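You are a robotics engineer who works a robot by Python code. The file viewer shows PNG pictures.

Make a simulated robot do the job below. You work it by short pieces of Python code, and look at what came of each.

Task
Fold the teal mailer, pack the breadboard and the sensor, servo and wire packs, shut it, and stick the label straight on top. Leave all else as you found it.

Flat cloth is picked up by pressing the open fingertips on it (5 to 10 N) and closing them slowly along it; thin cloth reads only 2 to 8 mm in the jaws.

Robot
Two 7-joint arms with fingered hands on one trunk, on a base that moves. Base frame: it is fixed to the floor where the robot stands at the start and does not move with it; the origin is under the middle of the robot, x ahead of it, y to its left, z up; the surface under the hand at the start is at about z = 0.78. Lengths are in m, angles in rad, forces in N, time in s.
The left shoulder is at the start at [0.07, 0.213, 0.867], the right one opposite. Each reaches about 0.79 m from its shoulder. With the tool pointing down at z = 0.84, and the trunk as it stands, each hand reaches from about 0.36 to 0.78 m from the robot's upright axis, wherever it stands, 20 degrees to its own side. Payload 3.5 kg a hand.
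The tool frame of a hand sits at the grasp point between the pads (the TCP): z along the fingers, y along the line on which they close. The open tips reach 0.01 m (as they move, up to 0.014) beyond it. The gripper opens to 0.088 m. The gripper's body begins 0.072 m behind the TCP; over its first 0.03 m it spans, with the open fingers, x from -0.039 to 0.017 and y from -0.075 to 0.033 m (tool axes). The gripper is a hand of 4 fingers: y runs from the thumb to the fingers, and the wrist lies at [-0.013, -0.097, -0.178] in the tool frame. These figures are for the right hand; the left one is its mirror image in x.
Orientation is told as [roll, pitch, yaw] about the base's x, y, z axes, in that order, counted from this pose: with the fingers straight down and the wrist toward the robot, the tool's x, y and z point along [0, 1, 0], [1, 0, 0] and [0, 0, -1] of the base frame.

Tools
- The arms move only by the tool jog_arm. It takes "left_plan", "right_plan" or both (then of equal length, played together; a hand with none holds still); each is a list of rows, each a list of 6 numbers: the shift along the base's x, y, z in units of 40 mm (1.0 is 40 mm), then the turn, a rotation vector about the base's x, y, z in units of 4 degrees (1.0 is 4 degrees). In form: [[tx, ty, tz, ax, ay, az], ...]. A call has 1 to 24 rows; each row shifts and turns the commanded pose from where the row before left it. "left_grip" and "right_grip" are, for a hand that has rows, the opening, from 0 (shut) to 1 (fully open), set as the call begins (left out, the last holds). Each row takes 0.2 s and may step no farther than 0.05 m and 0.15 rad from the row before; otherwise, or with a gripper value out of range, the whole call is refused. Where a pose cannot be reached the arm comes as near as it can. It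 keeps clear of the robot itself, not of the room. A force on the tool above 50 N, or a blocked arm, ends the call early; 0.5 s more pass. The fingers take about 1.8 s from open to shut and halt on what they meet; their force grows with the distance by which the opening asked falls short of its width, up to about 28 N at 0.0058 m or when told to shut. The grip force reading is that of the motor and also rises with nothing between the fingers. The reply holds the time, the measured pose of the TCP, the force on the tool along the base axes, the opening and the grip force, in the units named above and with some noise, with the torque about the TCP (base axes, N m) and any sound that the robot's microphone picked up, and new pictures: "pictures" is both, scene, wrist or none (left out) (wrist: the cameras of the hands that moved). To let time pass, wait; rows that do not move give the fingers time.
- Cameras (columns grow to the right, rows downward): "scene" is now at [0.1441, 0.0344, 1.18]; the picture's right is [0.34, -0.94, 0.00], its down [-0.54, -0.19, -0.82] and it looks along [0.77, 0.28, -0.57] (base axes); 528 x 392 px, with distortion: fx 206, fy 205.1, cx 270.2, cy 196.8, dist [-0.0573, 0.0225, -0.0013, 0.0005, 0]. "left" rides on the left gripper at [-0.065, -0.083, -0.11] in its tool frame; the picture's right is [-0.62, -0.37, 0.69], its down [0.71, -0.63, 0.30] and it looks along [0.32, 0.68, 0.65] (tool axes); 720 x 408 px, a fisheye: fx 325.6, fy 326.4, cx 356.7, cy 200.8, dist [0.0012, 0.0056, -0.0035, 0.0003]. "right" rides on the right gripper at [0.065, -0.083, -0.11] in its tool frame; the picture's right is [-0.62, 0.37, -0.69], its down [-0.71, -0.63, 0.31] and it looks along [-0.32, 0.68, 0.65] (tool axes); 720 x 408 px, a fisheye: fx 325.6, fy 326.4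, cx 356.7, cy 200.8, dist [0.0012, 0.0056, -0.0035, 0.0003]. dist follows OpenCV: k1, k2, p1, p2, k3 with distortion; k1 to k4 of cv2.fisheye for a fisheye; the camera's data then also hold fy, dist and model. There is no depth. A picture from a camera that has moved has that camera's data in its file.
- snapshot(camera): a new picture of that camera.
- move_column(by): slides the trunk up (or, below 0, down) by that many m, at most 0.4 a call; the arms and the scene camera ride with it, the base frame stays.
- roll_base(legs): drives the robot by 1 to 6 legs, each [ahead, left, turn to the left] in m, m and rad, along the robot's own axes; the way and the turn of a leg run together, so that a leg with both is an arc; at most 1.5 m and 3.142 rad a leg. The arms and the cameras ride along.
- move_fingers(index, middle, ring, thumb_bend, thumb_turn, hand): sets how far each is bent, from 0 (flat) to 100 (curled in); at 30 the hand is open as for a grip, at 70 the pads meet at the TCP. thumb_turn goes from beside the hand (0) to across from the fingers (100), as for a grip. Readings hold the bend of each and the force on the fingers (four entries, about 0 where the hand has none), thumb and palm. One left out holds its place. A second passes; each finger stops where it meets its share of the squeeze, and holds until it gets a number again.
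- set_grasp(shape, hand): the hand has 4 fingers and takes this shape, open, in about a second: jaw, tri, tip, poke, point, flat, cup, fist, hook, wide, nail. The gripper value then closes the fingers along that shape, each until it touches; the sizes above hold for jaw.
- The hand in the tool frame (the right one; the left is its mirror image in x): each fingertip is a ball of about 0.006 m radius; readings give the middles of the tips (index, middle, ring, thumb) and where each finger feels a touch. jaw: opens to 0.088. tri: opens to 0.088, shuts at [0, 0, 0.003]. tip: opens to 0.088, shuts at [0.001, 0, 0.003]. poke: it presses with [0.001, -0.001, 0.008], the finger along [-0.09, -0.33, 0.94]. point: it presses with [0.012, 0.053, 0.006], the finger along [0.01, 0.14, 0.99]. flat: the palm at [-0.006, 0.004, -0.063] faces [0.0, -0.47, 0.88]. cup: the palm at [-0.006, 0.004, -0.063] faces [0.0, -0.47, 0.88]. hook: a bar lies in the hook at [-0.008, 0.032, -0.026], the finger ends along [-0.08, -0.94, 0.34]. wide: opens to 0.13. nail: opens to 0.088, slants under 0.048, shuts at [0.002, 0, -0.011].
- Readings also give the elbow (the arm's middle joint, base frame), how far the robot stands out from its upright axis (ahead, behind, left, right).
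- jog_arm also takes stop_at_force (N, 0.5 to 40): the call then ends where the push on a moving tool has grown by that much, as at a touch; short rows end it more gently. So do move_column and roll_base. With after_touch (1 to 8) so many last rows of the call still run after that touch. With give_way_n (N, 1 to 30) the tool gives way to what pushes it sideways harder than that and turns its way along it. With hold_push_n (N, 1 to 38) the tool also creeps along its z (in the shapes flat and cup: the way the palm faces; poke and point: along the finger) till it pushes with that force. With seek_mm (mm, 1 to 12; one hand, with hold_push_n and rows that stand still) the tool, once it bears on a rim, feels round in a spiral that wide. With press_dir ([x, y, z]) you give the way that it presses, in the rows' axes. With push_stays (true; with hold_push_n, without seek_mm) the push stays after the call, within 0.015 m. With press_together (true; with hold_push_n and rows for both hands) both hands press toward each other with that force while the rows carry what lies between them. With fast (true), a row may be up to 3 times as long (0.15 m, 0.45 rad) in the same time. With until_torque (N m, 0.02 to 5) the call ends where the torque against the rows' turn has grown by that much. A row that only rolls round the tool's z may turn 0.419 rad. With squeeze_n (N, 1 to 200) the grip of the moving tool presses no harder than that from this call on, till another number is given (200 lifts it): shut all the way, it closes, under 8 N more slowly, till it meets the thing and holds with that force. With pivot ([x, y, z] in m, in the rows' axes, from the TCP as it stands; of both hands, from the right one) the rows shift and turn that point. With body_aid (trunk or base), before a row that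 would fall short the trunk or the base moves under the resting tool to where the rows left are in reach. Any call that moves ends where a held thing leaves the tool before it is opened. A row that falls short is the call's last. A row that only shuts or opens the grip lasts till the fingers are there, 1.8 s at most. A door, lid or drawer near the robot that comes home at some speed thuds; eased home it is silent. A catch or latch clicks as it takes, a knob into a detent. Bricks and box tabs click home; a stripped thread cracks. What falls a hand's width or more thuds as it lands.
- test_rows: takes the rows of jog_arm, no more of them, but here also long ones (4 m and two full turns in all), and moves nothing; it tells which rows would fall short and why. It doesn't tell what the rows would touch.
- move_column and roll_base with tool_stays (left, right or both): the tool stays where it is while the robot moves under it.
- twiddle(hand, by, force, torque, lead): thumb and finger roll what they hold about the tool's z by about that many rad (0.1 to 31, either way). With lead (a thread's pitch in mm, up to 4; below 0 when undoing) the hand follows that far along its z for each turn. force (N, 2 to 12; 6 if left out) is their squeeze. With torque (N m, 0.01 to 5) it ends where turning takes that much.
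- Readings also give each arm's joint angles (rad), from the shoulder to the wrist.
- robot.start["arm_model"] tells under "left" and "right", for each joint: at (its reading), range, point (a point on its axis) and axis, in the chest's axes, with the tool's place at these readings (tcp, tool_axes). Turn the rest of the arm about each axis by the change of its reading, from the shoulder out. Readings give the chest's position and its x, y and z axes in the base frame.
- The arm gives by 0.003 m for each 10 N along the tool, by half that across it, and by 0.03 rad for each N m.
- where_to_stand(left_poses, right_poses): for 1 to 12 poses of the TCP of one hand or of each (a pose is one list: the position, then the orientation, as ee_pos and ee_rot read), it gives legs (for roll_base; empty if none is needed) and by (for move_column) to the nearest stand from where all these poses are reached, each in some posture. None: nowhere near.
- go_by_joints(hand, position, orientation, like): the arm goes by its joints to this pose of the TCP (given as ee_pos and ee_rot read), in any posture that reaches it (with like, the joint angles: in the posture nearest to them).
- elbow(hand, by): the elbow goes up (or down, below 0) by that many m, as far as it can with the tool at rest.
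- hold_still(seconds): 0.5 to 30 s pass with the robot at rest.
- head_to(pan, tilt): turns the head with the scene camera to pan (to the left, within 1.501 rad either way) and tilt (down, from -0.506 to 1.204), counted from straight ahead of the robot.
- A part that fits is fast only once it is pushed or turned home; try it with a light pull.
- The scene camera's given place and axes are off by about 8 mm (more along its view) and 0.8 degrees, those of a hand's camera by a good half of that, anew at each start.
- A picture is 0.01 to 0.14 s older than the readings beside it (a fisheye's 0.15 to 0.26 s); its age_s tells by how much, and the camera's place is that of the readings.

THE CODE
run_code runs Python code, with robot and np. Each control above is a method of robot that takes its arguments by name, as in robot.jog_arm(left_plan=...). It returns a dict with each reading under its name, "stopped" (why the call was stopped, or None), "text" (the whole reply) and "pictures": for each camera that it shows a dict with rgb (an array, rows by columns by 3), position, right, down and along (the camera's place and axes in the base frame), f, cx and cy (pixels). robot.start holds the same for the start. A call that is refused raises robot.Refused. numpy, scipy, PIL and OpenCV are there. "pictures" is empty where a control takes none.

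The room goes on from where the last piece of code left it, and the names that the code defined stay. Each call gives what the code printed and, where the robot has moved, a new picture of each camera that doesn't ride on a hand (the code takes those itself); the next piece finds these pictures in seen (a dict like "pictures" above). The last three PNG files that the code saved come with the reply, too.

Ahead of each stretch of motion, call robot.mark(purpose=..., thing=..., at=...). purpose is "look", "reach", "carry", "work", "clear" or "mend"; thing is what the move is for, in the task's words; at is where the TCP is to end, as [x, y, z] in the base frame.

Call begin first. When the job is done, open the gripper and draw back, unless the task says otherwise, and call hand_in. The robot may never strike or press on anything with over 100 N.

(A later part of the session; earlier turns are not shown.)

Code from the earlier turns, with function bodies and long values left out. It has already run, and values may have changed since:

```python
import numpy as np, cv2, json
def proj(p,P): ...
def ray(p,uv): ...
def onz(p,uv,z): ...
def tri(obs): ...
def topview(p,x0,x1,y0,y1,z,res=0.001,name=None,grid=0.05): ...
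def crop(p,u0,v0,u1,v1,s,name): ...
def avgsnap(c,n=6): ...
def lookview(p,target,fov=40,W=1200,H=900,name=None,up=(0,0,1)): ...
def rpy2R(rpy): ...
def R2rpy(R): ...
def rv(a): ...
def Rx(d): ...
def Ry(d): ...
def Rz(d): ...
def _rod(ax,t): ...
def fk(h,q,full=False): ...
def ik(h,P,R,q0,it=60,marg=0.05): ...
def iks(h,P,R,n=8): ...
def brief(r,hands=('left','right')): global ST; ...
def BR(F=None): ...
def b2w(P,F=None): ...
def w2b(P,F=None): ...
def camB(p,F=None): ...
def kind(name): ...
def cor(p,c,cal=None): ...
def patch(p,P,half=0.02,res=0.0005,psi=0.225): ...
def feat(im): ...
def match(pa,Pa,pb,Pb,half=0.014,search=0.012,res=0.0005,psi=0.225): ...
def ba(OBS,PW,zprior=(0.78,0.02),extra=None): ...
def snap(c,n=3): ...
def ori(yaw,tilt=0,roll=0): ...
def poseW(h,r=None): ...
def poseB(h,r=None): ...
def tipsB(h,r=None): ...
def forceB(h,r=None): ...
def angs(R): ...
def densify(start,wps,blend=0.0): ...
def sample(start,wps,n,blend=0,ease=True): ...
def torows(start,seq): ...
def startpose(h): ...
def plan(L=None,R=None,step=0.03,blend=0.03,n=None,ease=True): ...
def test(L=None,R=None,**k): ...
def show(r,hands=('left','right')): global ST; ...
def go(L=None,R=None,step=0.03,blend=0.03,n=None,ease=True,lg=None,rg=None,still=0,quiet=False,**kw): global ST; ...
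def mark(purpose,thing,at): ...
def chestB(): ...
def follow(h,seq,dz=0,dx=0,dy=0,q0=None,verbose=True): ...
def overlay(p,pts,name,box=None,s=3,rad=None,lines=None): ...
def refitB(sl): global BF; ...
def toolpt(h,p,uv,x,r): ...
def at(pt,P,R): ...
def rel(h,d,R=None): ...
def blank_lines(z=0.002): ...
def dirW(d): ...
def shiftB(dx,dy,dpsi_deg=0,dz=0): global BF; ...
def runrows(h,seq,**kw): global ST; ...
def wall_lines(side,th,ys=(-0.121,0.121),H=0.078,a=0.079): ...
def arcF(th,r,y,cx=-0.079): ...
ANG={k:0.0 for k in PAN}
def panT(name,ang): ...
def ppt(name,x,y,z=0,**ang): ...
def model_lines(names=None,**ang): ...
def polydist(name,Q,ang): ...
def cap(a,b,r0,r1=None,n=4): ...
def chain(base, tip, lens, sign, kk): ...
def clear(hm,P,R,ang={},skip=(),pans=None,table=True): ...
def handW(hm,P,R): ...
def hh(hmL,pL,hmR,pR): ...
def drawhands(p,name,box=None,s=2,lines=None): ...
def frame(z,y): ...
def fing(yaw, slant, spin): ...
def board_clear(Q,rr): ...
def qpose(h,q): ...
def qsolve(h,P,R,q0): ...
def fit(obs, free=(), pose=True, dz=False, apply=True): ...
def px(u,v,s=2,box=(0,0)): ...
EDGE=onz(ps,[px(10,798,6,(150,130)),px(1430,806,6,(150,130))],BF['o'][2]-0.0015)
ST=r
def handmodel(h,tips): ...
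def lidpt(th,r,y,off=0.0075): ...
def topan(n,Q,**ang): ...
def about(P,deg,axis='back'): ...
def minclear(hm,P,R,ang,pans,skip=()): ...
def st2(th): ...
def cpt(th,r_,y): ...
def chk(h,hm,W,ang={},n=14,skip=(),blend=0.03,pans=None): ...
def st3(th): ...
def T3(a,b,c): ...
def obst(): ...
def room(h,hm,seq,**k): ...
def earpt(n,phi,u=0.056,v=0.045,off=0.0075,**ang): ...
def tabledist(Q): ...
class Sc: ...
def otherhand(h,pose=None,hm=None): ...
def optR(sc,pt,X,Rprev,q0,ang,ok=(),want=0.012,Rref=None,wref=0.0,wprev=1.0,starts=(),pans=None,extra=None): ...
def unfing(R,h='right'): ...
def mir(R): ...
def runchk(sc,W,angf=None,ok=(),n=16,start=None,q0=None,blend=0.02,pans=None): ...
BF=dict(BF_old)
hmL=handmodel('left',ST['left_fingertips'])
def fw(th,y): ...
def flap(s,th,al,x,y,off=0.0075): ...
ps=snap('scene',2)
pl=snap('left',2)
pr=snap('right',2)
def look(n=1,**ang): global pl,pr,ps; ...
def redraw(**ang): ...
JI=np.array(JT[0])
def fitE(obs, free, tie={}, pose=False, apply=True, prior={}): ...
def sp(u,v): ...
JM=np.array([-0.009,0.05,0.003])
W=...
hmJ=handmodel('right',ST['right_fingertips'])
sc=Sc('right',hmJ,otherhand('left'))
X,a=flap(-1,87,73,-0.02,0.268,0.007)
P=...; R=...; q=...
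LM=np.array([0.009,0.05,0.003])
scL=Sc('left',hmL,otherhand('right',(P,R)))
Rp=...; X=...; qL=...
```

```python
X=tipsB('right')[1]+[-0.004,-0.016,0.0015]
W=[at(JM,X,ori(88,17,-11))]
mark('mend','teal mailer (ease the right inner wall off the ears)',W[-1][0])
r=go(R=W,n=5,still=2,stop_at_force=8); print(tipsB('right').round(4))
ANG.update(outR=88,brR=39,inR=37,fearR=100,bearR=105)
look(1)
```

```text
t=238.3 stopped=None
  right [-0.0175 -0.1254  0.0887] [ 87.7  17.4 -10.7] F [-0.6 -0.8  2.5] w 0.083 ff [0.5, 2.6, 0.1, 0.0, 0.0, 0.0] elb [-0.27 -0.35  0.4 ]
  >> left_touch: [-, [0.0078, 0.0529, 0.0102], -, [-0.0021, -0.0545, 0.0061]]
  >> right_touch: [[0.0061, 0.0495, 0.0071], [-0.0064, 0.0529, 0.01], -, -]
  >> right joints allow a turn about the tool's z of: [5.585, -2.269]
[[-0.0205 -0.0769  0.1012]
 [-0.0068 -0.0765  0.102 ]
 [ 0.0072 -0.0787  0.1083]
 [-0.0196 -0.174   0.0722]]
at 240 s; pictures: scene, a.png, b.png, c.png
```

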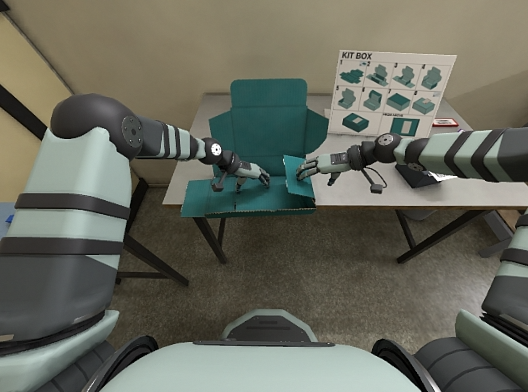

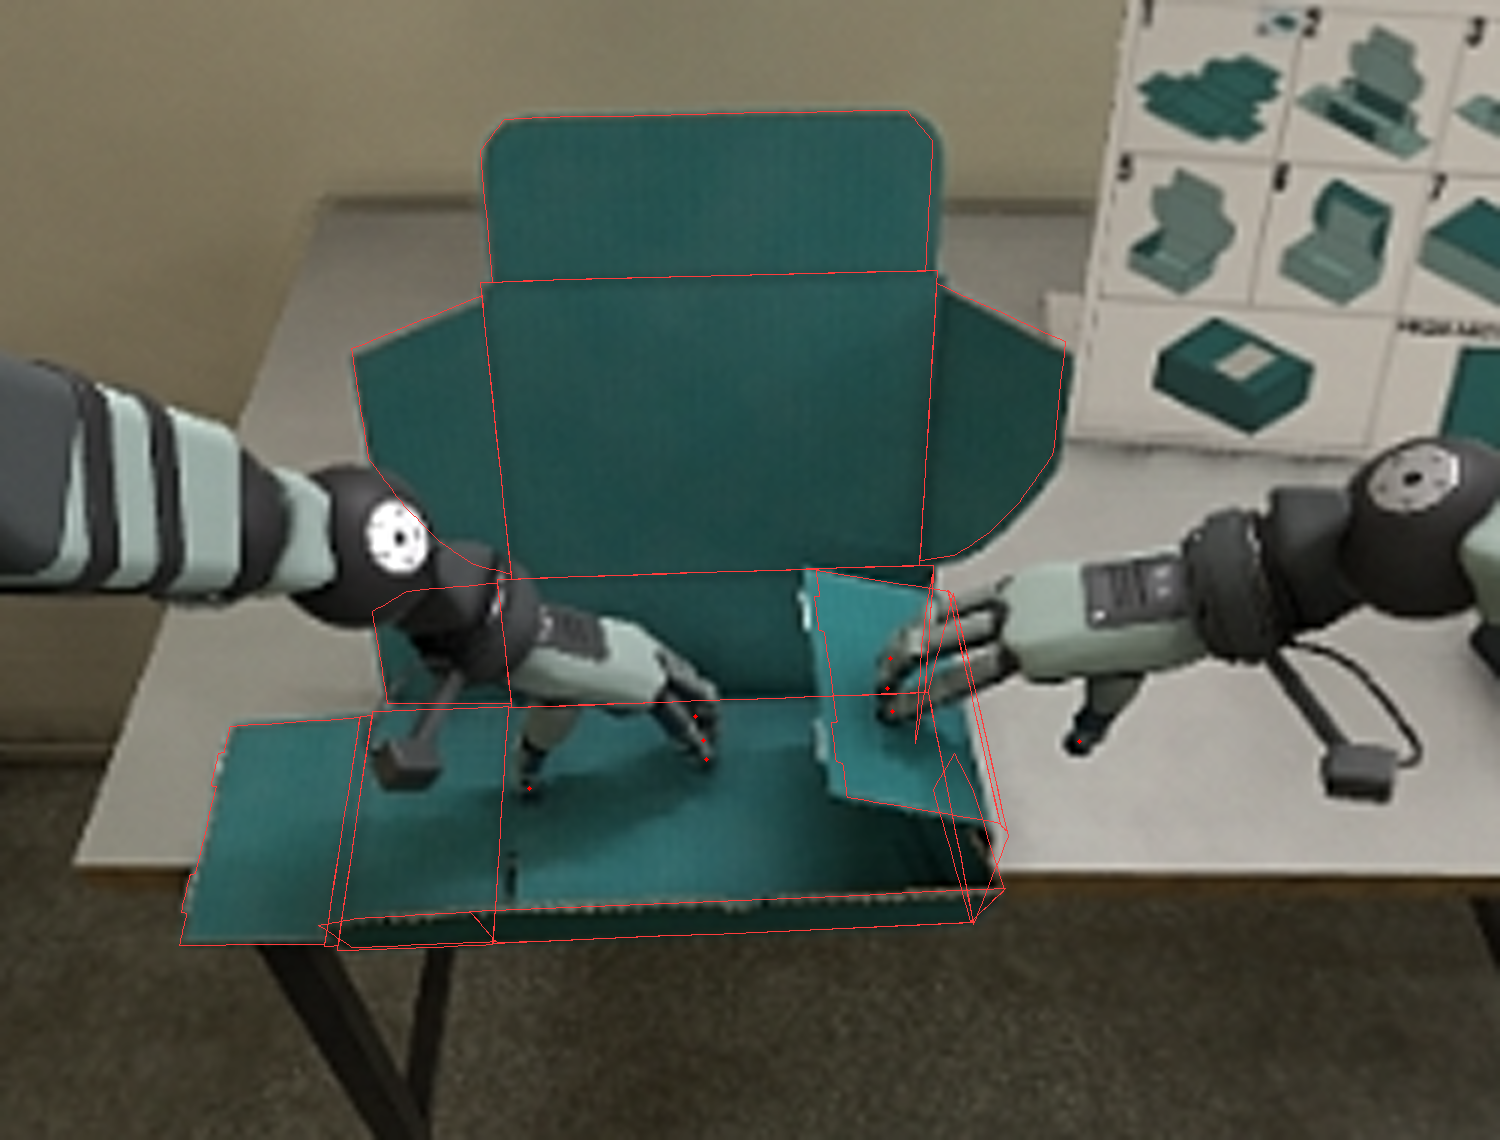

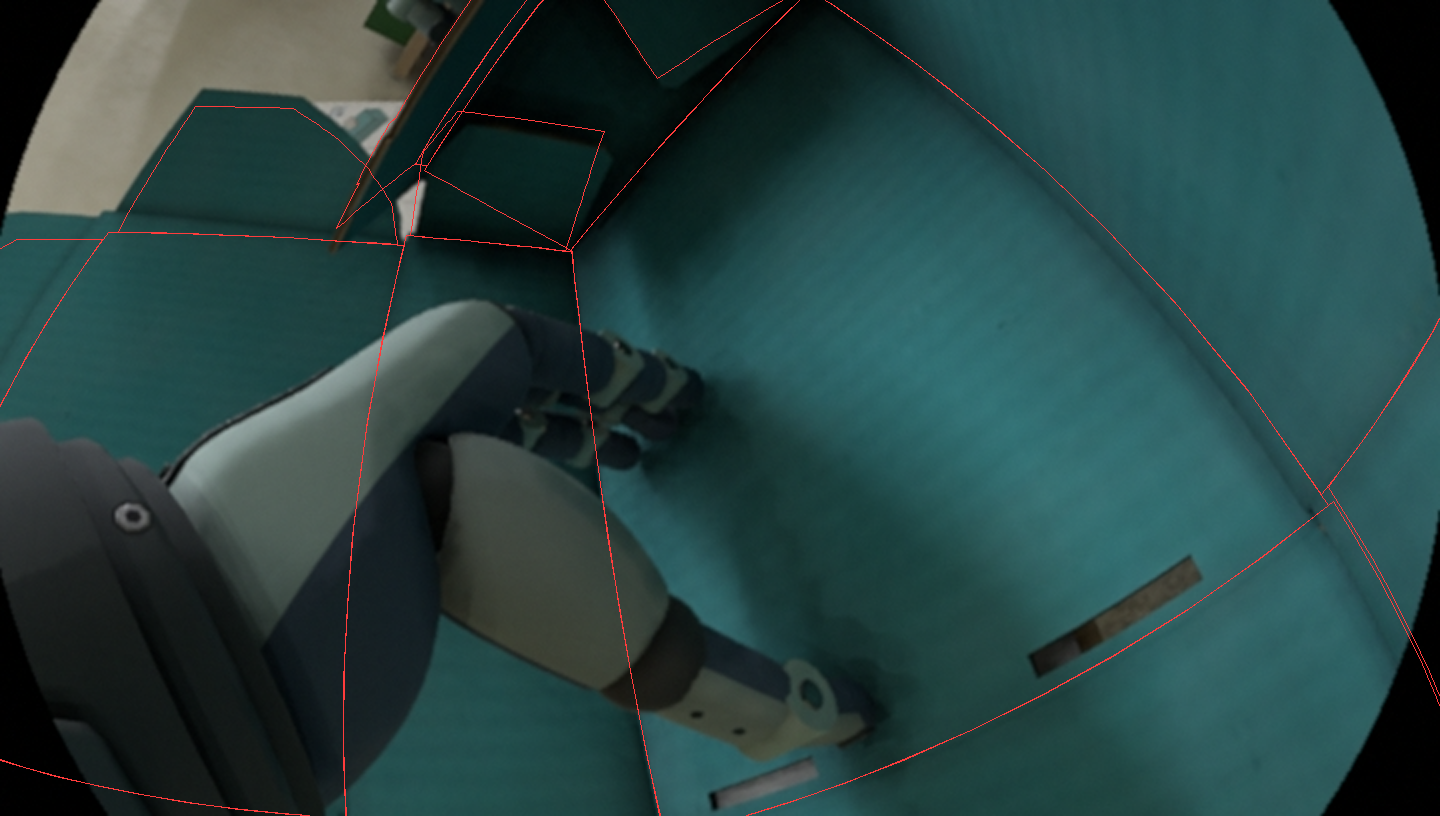

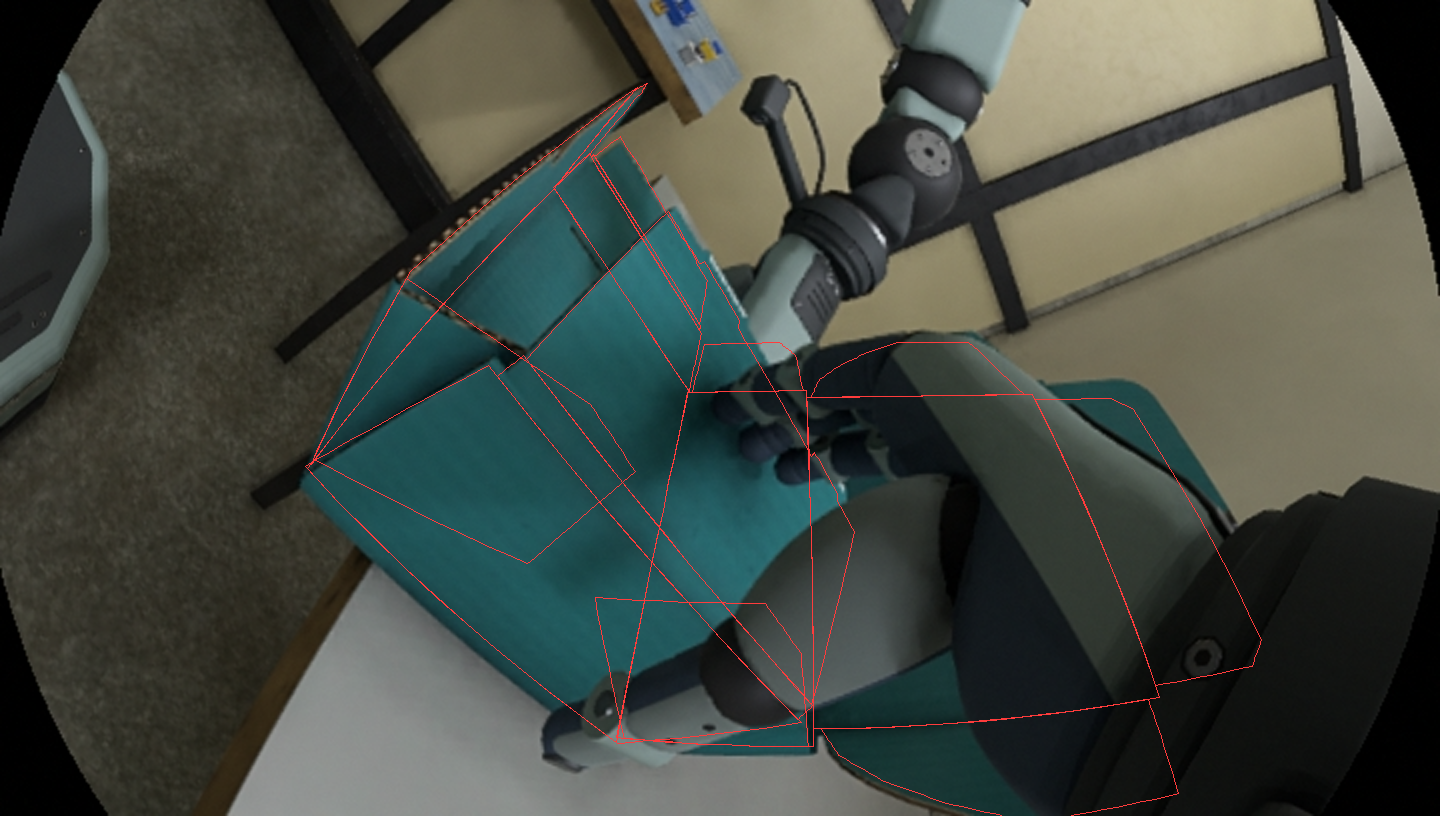

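```python
fitE([(pl,'inR',(0.073,-0.284),px(333,252)),(pr,'inR',(-0.073,-0.284,-0.0015),px(672,207)),(ps,'inR',(0.073,-0.284,-0.0015),sp(803,570)),(ps,'inR',(-0.073,-0.284,-0.0015),sp(830,795)),(pr,'outR',(-0.08,-0.202,-0.001),px(494,360)),
      (pl,'bearR',(0.082,-0.194),px(612,152)),(pl,'fearR',(-0.082,-0.194),px(672,88)),(pr,'front',(-0.157,-0.121),px(398,277)),(pl,'wingR',(0.281,-0.181),px(202,89)),(pl,'lid',(0.31,-0.113),px(105,212)),(pl,'back',(0.157,-0.121),px(408,240)),(ps,'wingR',(0.281,-0.181),sp(1074,355)),(ps,'wingL',(0.281,0.181),sp(352,356))],
     ['outR','brR','inR','bearR','fearR','front','back','lid','wingR'],prior={'brR':(36,5),'lid':(0,1)})
print(topan('inR',tipsB('right')[1]))
scL=Sc('left',hmL,otherhand('right'))
b0=ANG['back']; oL=lambda k:ori(-33-2*k,-6-12*k,-54-7*k)
WL=[(poseB('left')[0]+[-0.002,0.005,0.03],ori(-76,2,-3)),at(LM,[0.055,0.13,0.135],ori(-58,0,-22)),at(LM,[0.115,0.205,0.16],ori(-42,-3,-42)),at(LM,ppt('wingL',0.25,0.205,-0.022),oL(0)),at(LM,ppt('wingL',0.25,0.163,-0.018),oL(0))]
runchk(scL,WL,{},n=24,ok=[('thumbtip','table'),('midtip','table'),('idxtip','table'),('thumbtip','base'),('midtip','base'),('idxtip','base')])
test(L=WL)
```

```text
shift [0. 0.] turn 0.00 {'outR': 92.1, 'brR': 43.5, 'inR': 29.5, 'bearR': 113.9, 'fearR': 112.7, 'front': 69.8, 'back': 67.5, 'lid': 1.9, 'wingR': 32.3} res [ 2.  -4.7 -1.4 -1.   0.   0.3  0.4  0.6  1.2 -3.4 -2.  -0.1  0.5 -1.9  4.1 -4.3 -1.6  0.6 -0.6 -0.2 -0.8 -4.3 -0.6 -0.9 -0.8 -0.7  0.   0.   0.   1.5  1.9]
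[-0.0068 -0.251  -0.0076]
left worst (1.8, 'wingL', 'idxtip') | clr [12.7, 21.6, 28.2, 31.1, 34.2, 37.1, 39.7, 42.6, 45.7, 48.4, 42.1, 32.6, 23.8, 19.5, 22.0, 26.4, 21.6, 15.2, 10.6, 11.7, 8.8, 3.9, 2.8, 1.8] | jm 0.16 err 0.002
15 rows: every row is in reach
left fingertips at the last pose, as now bent (base frame): [[0.557, 0.794, 0.938], [0.559, 0.801, 0.926], [0.561, 0.812, 0.916], [0.464, 0.826, 0.946]]
at 242 s; pictures: scene
```

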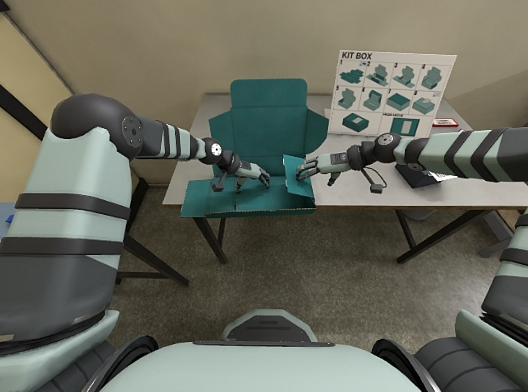

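```python
LI=np.array([-0.005,0.049,0.002])
WL=WL[:3]+[at(LI,ppt('wingL',0.255,0.203,-0.019),oL(0)),at(LI,ppt('wingL',0.255,0.160,-0.015),oL(0))]
mark('reach','teal mailer (behind the lid, to hold the back wall upright)',WL[-1][0])
r=go(L=WL,step=0.03,blend=0.025)
W=[at(LI,ppt('wingL',0.255,0.160,-0.007,back=b,lid=l),oL(k)) for b,l,k in ((70,3,0.1),(77,4,0.45),(84,5.5,0.8),(88,7,1))]
mark('work','teal mailer (hold the back wall upright)',W[-1][0])
r=go(L=W,step=0.016,blend=0.005,still=2); show(r,['right'])
look(1,back=88,lid=7)
```

```text
t=246.1 stopped=None
  left [0.1143 0.233  0.1511] [-34.5  -6.  -53.3] F [ 0.4 -1.3  0.4] w 0.0865 ff [0.2, 0.0, 0.1, 0.0, 0.0, 0.1] elb [-0.17  0.33  0.27]
  >> left hand out of reach, approached as far as the arm can: row 13 (row 13: the arm is stretched; short by 0.007 m and 0.035 rad)
  >> right_touch: [-, [-0.0063, 0.0537, 0.0096], -, -]
  >> left joints allow a turn about the tool's z of: [0.0, -1.047]
t=248.9 stopped=None
  left [0.0407 0.1913 0.189 ] [-34.7 -17.9 -61.1] F [ 0.8 -0.5  0.6] w 0.0832 ff [0.3, 0.1, 0.0, 0.1, 0.1, 0.1] elb [-0.21  0.41  0.35]
  >> right_touch: [[0.0076, 0.0521, 0.007], -, -, -]
  >> left joints allow a turn about the tool's z of: [0.873, -1.571]
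t=248.9 stopped=None
  right [-0.0174 -0.1269  0.0872] [ 87.7  17.3 -10.5] F [-0.1 -1.8  2.4] w 0.0803 ff [2.7, 0.0, 0.0, 0.0, 0.0, 0.0] elb [-0.27 -0.34  0.4 ]
  >> right_touch: [[0.0076, 0.0521, 0.007], -, -, -]
  >> left joints allow a turn about the tool's z of: [0.873, -1.571]
at 251 s; pictures: scene, a.png, b.png, c.png
```

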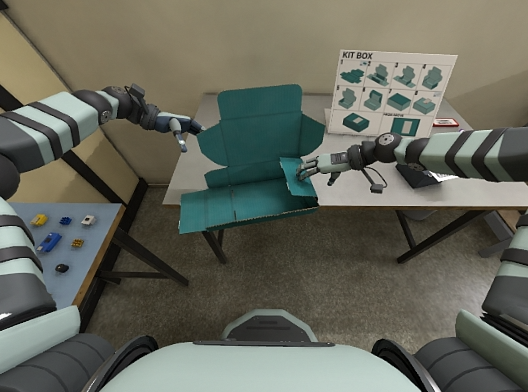

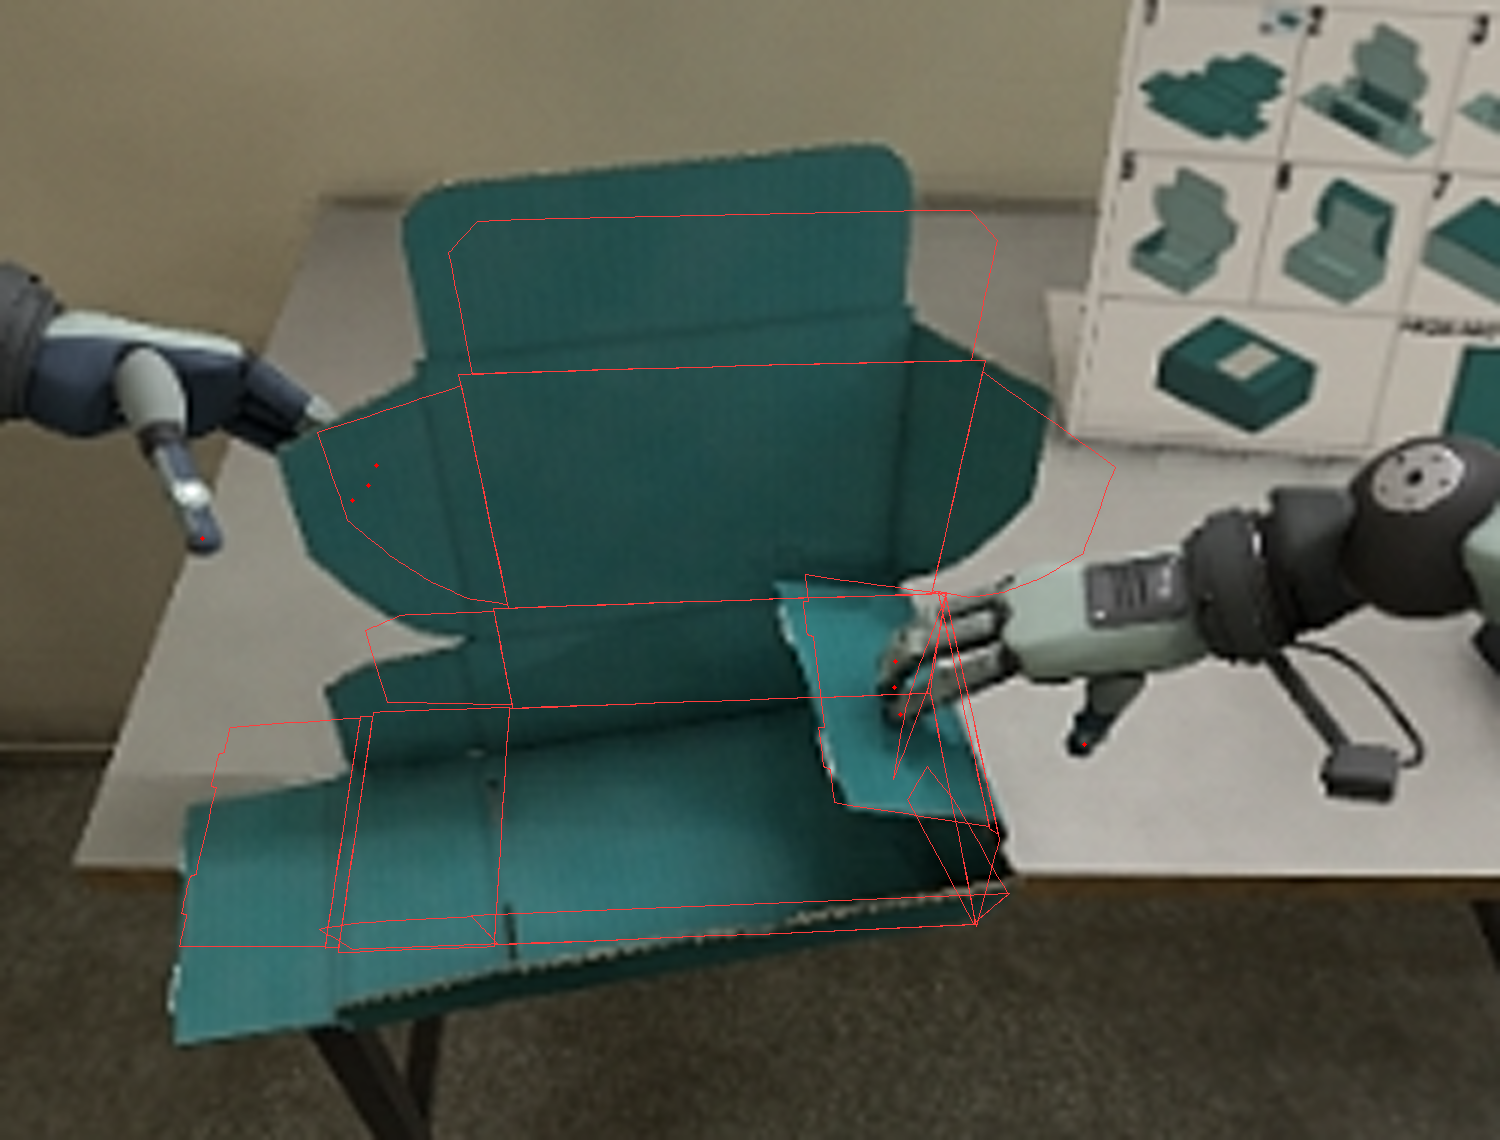

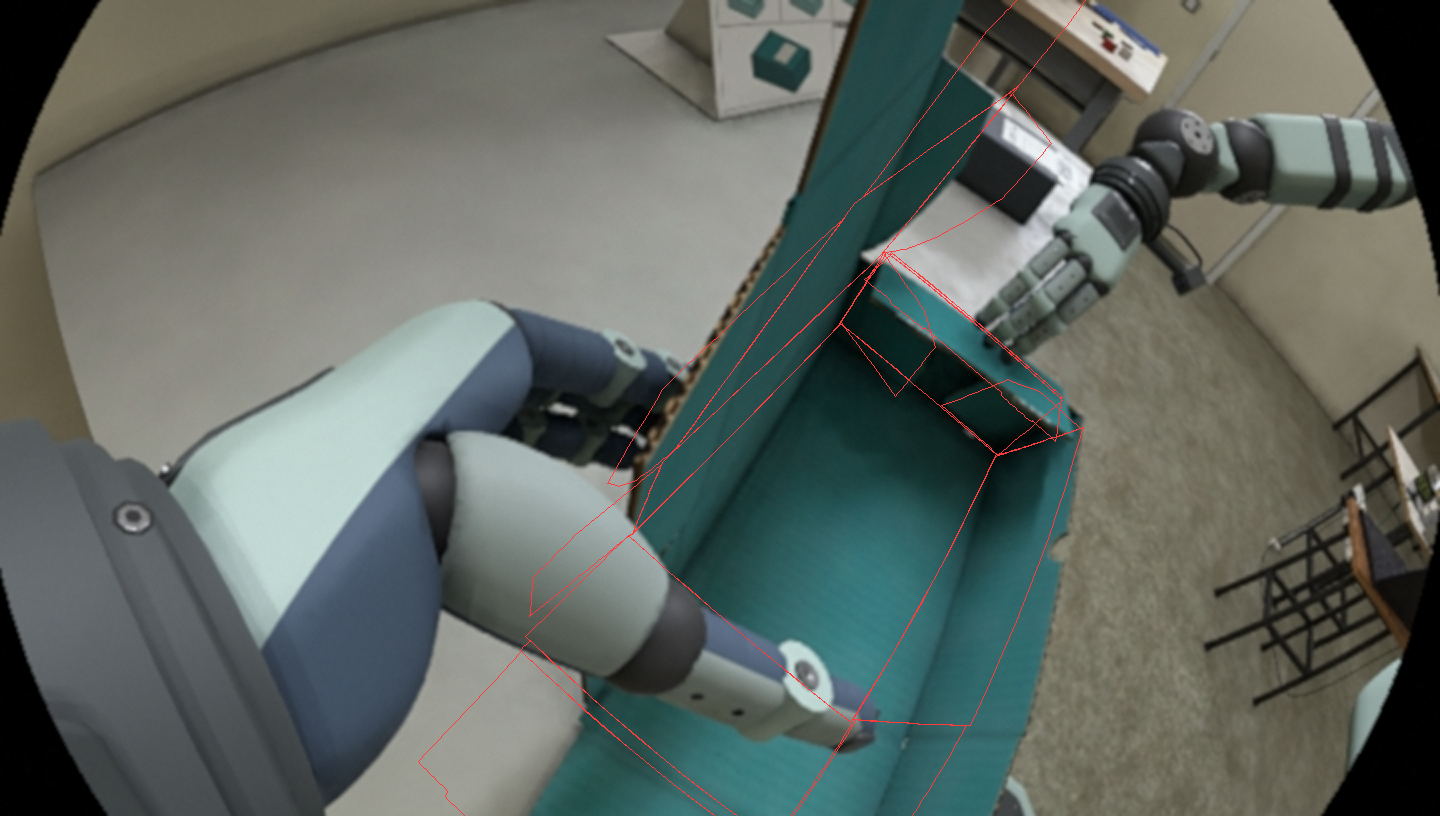

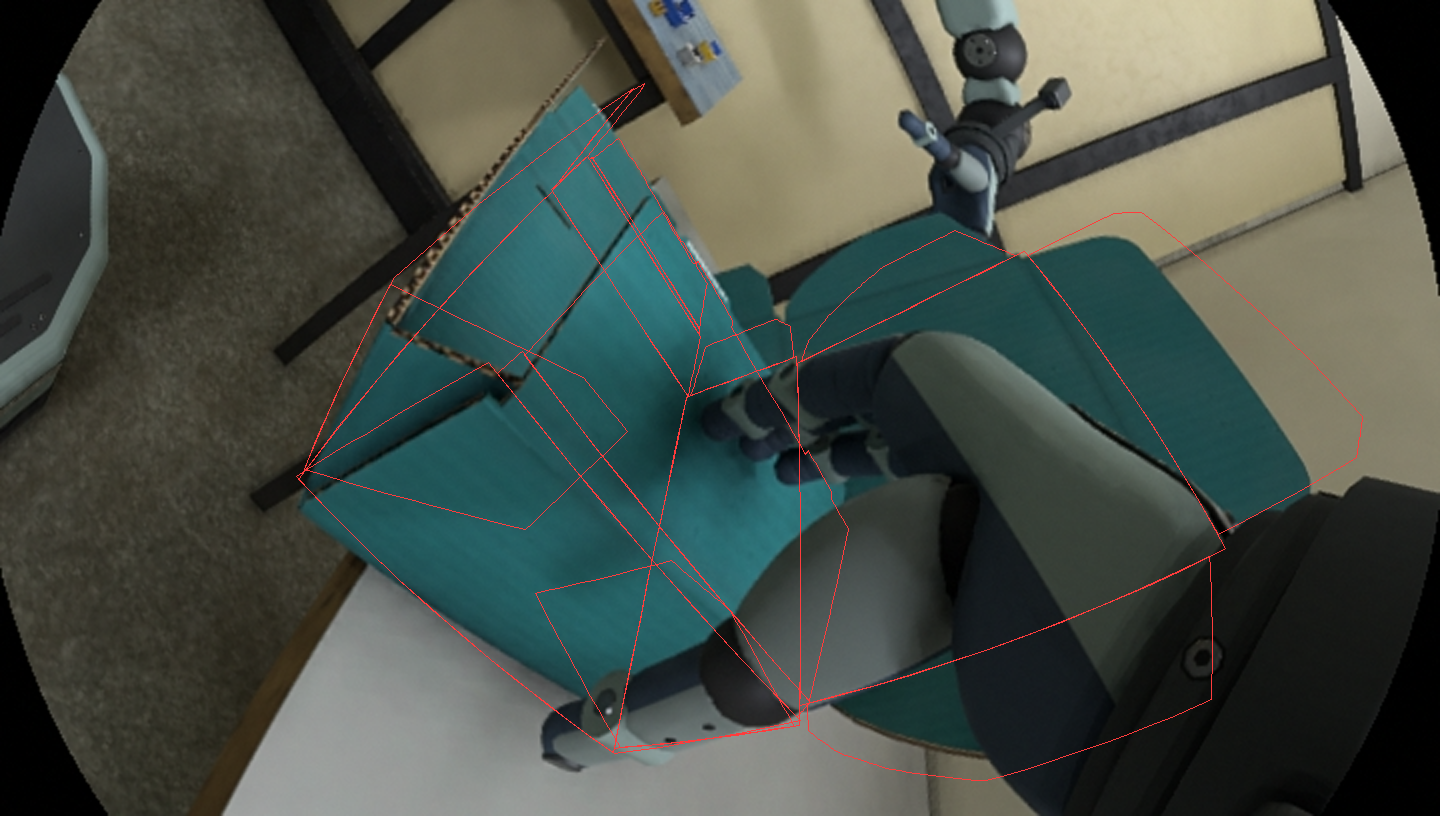

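```python
BF_prev=dict(BF); ANG.update(back=80,lid=4)
obs=[(ps,'inL',(-0.073,0.284),sp(175,1046)),(ps,'inL',(0.073,0.284),sp(188,806)),(ps,'wingL',(0.281,0.181),sp(277,451)),(ps,'wingR',(0.281,-0.181),sp(1052,397)),(ps,'lid',(0.31,0.113),sp(414,361)),(ps,'lid',(0.31,-0.113),sp(914,306)),
 (ps,'inR',(0.073,-0.284,-0.0015),sp(775,583)),(ps,'inR',(-0.073,-0.284,-0.0015),sp(843,808)),(ps,'bearL',(0.139,0.194),sp(324,689)),(ps,'back',(0.157,0.121),sp(470,640)),
 (pr,'inL',(-0.073,0.284),px(579,86)),(pr,'inR',(-0.073,-0.284,-0.0015),px(648,197)),(pr,'outR',(-0.08,-0.202,-0.001),px(488,394)),(pr,'outR',(-0.08,-0.123,-0.0015),px(300,507)),(pr,'front',(-0.157,-0.121),px(388,322)),(pr,'wingL',(0.281,0.181),px(940,213)),(pr,'bearL',(0.139,0.194),px(750,264)),
 (pl,'inR',(-0.073,-0.284),px(1057,448)),(pl,'lid',(0.31,0.113),px(790,200))]
fitE(obs,['outR','brR','inR','front','back','lid','wingR','wingL','bearL'],pose=True,prior={'brR':(36,5),'bearL':(0,3)})
print(tipsB('right').round(3),tipsB('left').round(3),w2b(EDGE))
redraw(fearR=110,bearR=95)
overlay(pl,[],'a.png',box=(390,100,570,260),s=7)
```

```text
shift [-0.013   0.0041] turn 8.10 {'outR': 93.2, 'brR': 38.8, 'inR': 34.9, 'front': 70.2, 'back': 82.0, 'lid': 0.7, 'wingR': 39.1, 'wingL': 3.1, 'bearL': 0.3} res [ 0.3 -1.2  0.6 -0.7  0.  -0.7  0.8  0.5  0.7  0.4  1.4  0.3 -0.1  0.7  0.4  1.1  0.6 -0.1 -1.5  0.2  1.3 -0.3 -0.8  0.9  2.3 -0.3 -2.2  0.5  0.1 -0.2  1.5
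 -0.5 -0.1  0.   2.5 -1.  -1.3  2.1 -0.   0.   0.1  0.6  0.1]
[[-0.018 -0.082  0.099]
 [-0.003 -0.083  0.101]
 [ 0.008 -0.086  0.107]
 [-0.032 -0.177  0.071]] [[0.111 0.142 0.177]
 [0.114 0.149 0.165]
 [0.118 0.159 0.154]
 [0.044 0.21  0.203]] [[ 0.0356  0.3166 -0.0015]
 [-0.0895 -0.3108 -0.0015]]
at 251 s; pictures: b.png, c.png, a.png
```

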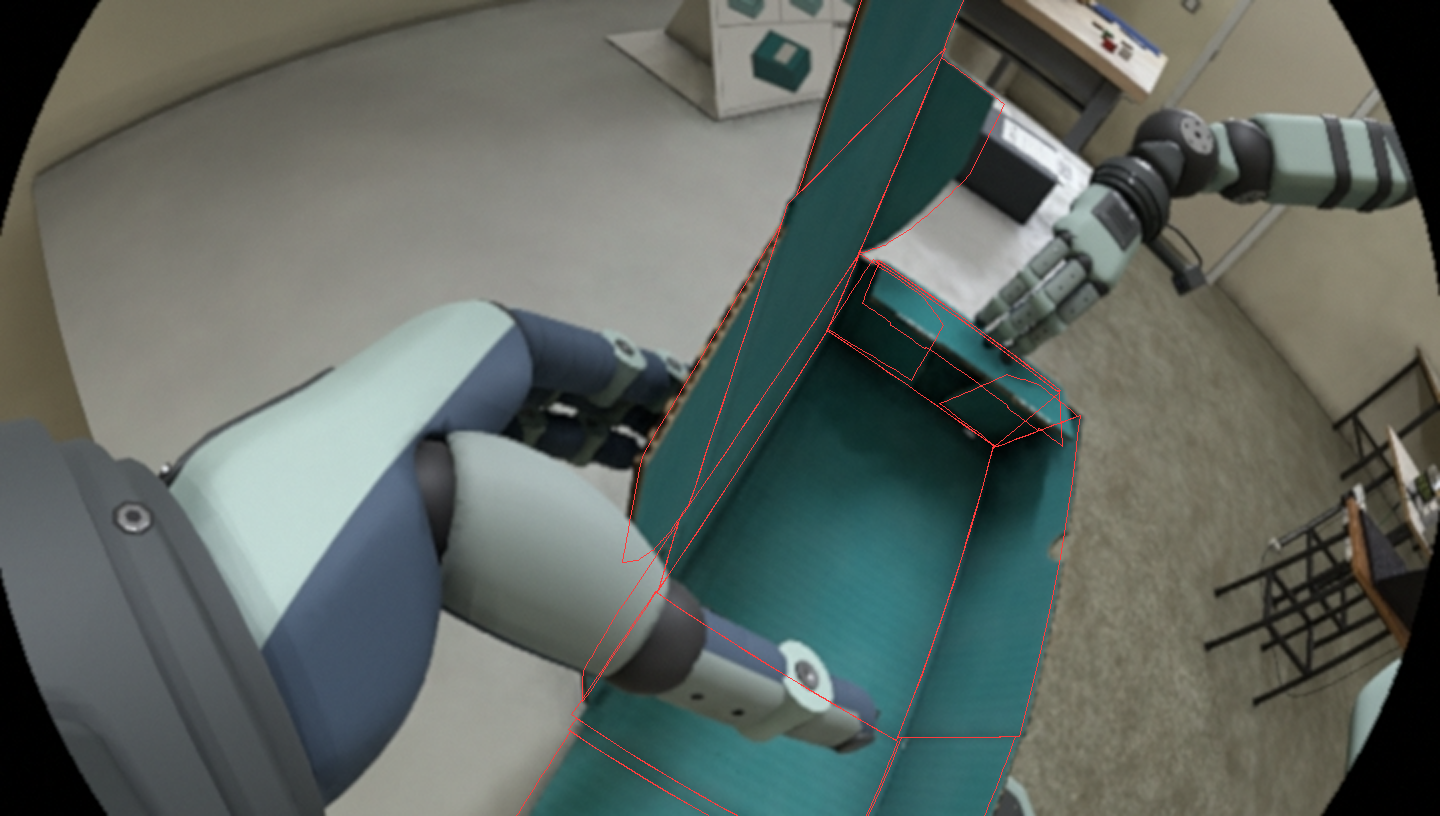

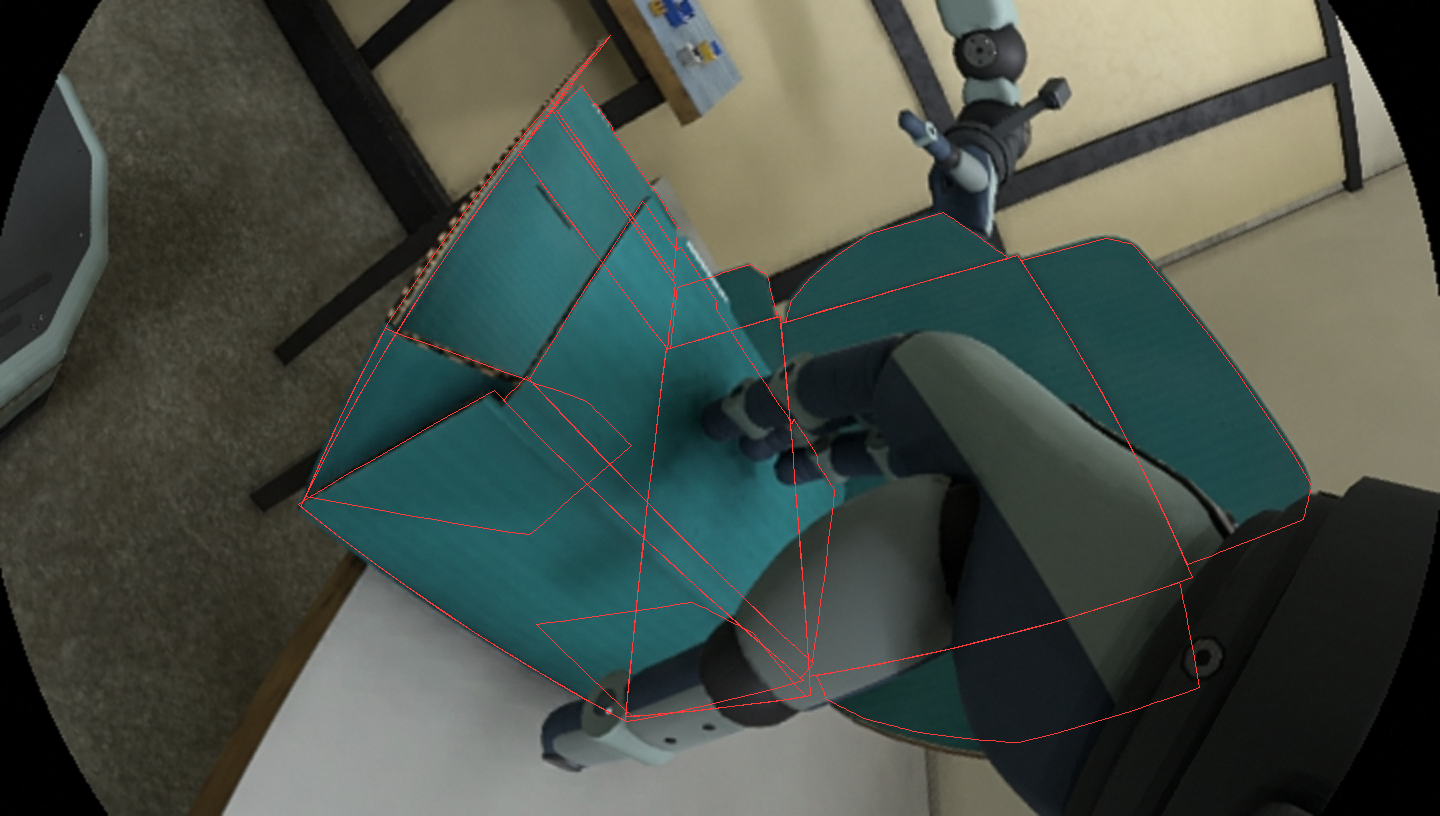

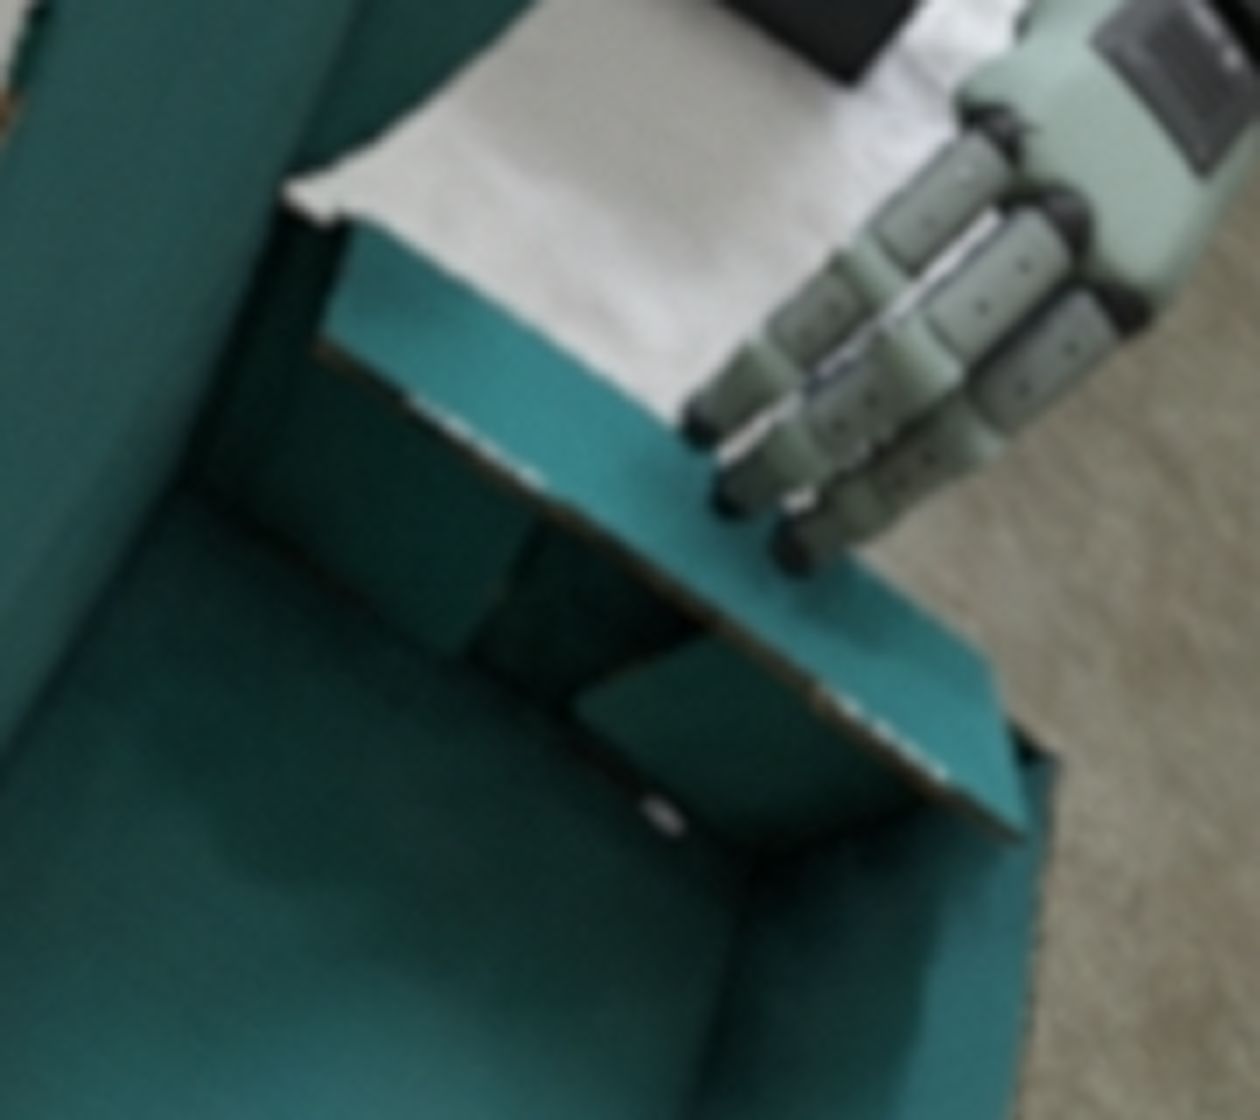

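```python
ANG.update(fearR=110,bearR=98)
P,R=poseB('right'); print(angs(R))
X=tipsB('right')[0]
W=[at(JI,X+[0,0.001,-0.014],ori(84,12,-8))]
mark('work','teal mailer (roll the right inner wall down)',W[-1][0])
r=go(R=W,n=7,ease=False,stop_at_force=6); print(tipsB('right').round(4))
look(1); overlay(pl,[],'a.png',box=(390,100,570,260),s=7,lines=model_lines(['front','fearR','bearR','back','outR','inR']))
```

```text
[ 79.6  17.3 -10.5]
t=252.4 stopped=stopped in row 5 (right hand): the force on the tool changed by as much as was asked; the commanded pose now lies on the row's line, as far along as the tool got
  right [-0.0208 -0.1282  0.0899] [ 81.7  16.2 -10. ] F [0.7 1.4 4.2] w 0.0803 ff [4.4, 0.0, 0.1, 0.0, 0.0, 0.0] elb [-0.29 -0.31  0.4 ]
  >> left_touch: [[-0.0072, 0.0449, 0.006], -, -, -]
  >> right_touch: [[0.0078, 0.0458, 0.0091], -, -, -]
  >> right joints allow a turn about the tool's z of: [5.061, -2.269]
  >> stopped in row 5 (right hand): the force on the tool changed by as much as was asked; the commanded pose now lies on the row's line, as far along as the tool got
[[-0.0192 -0.0877  0.0972]
 [-0.0027 -0.0814  0.1025]
 [ 0.0087 -0.0839  0.1082]
 [-0.0281 -0.1766  0.0744]]
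at 254 s; pictures: scene, b.png, c.png, a.png
```

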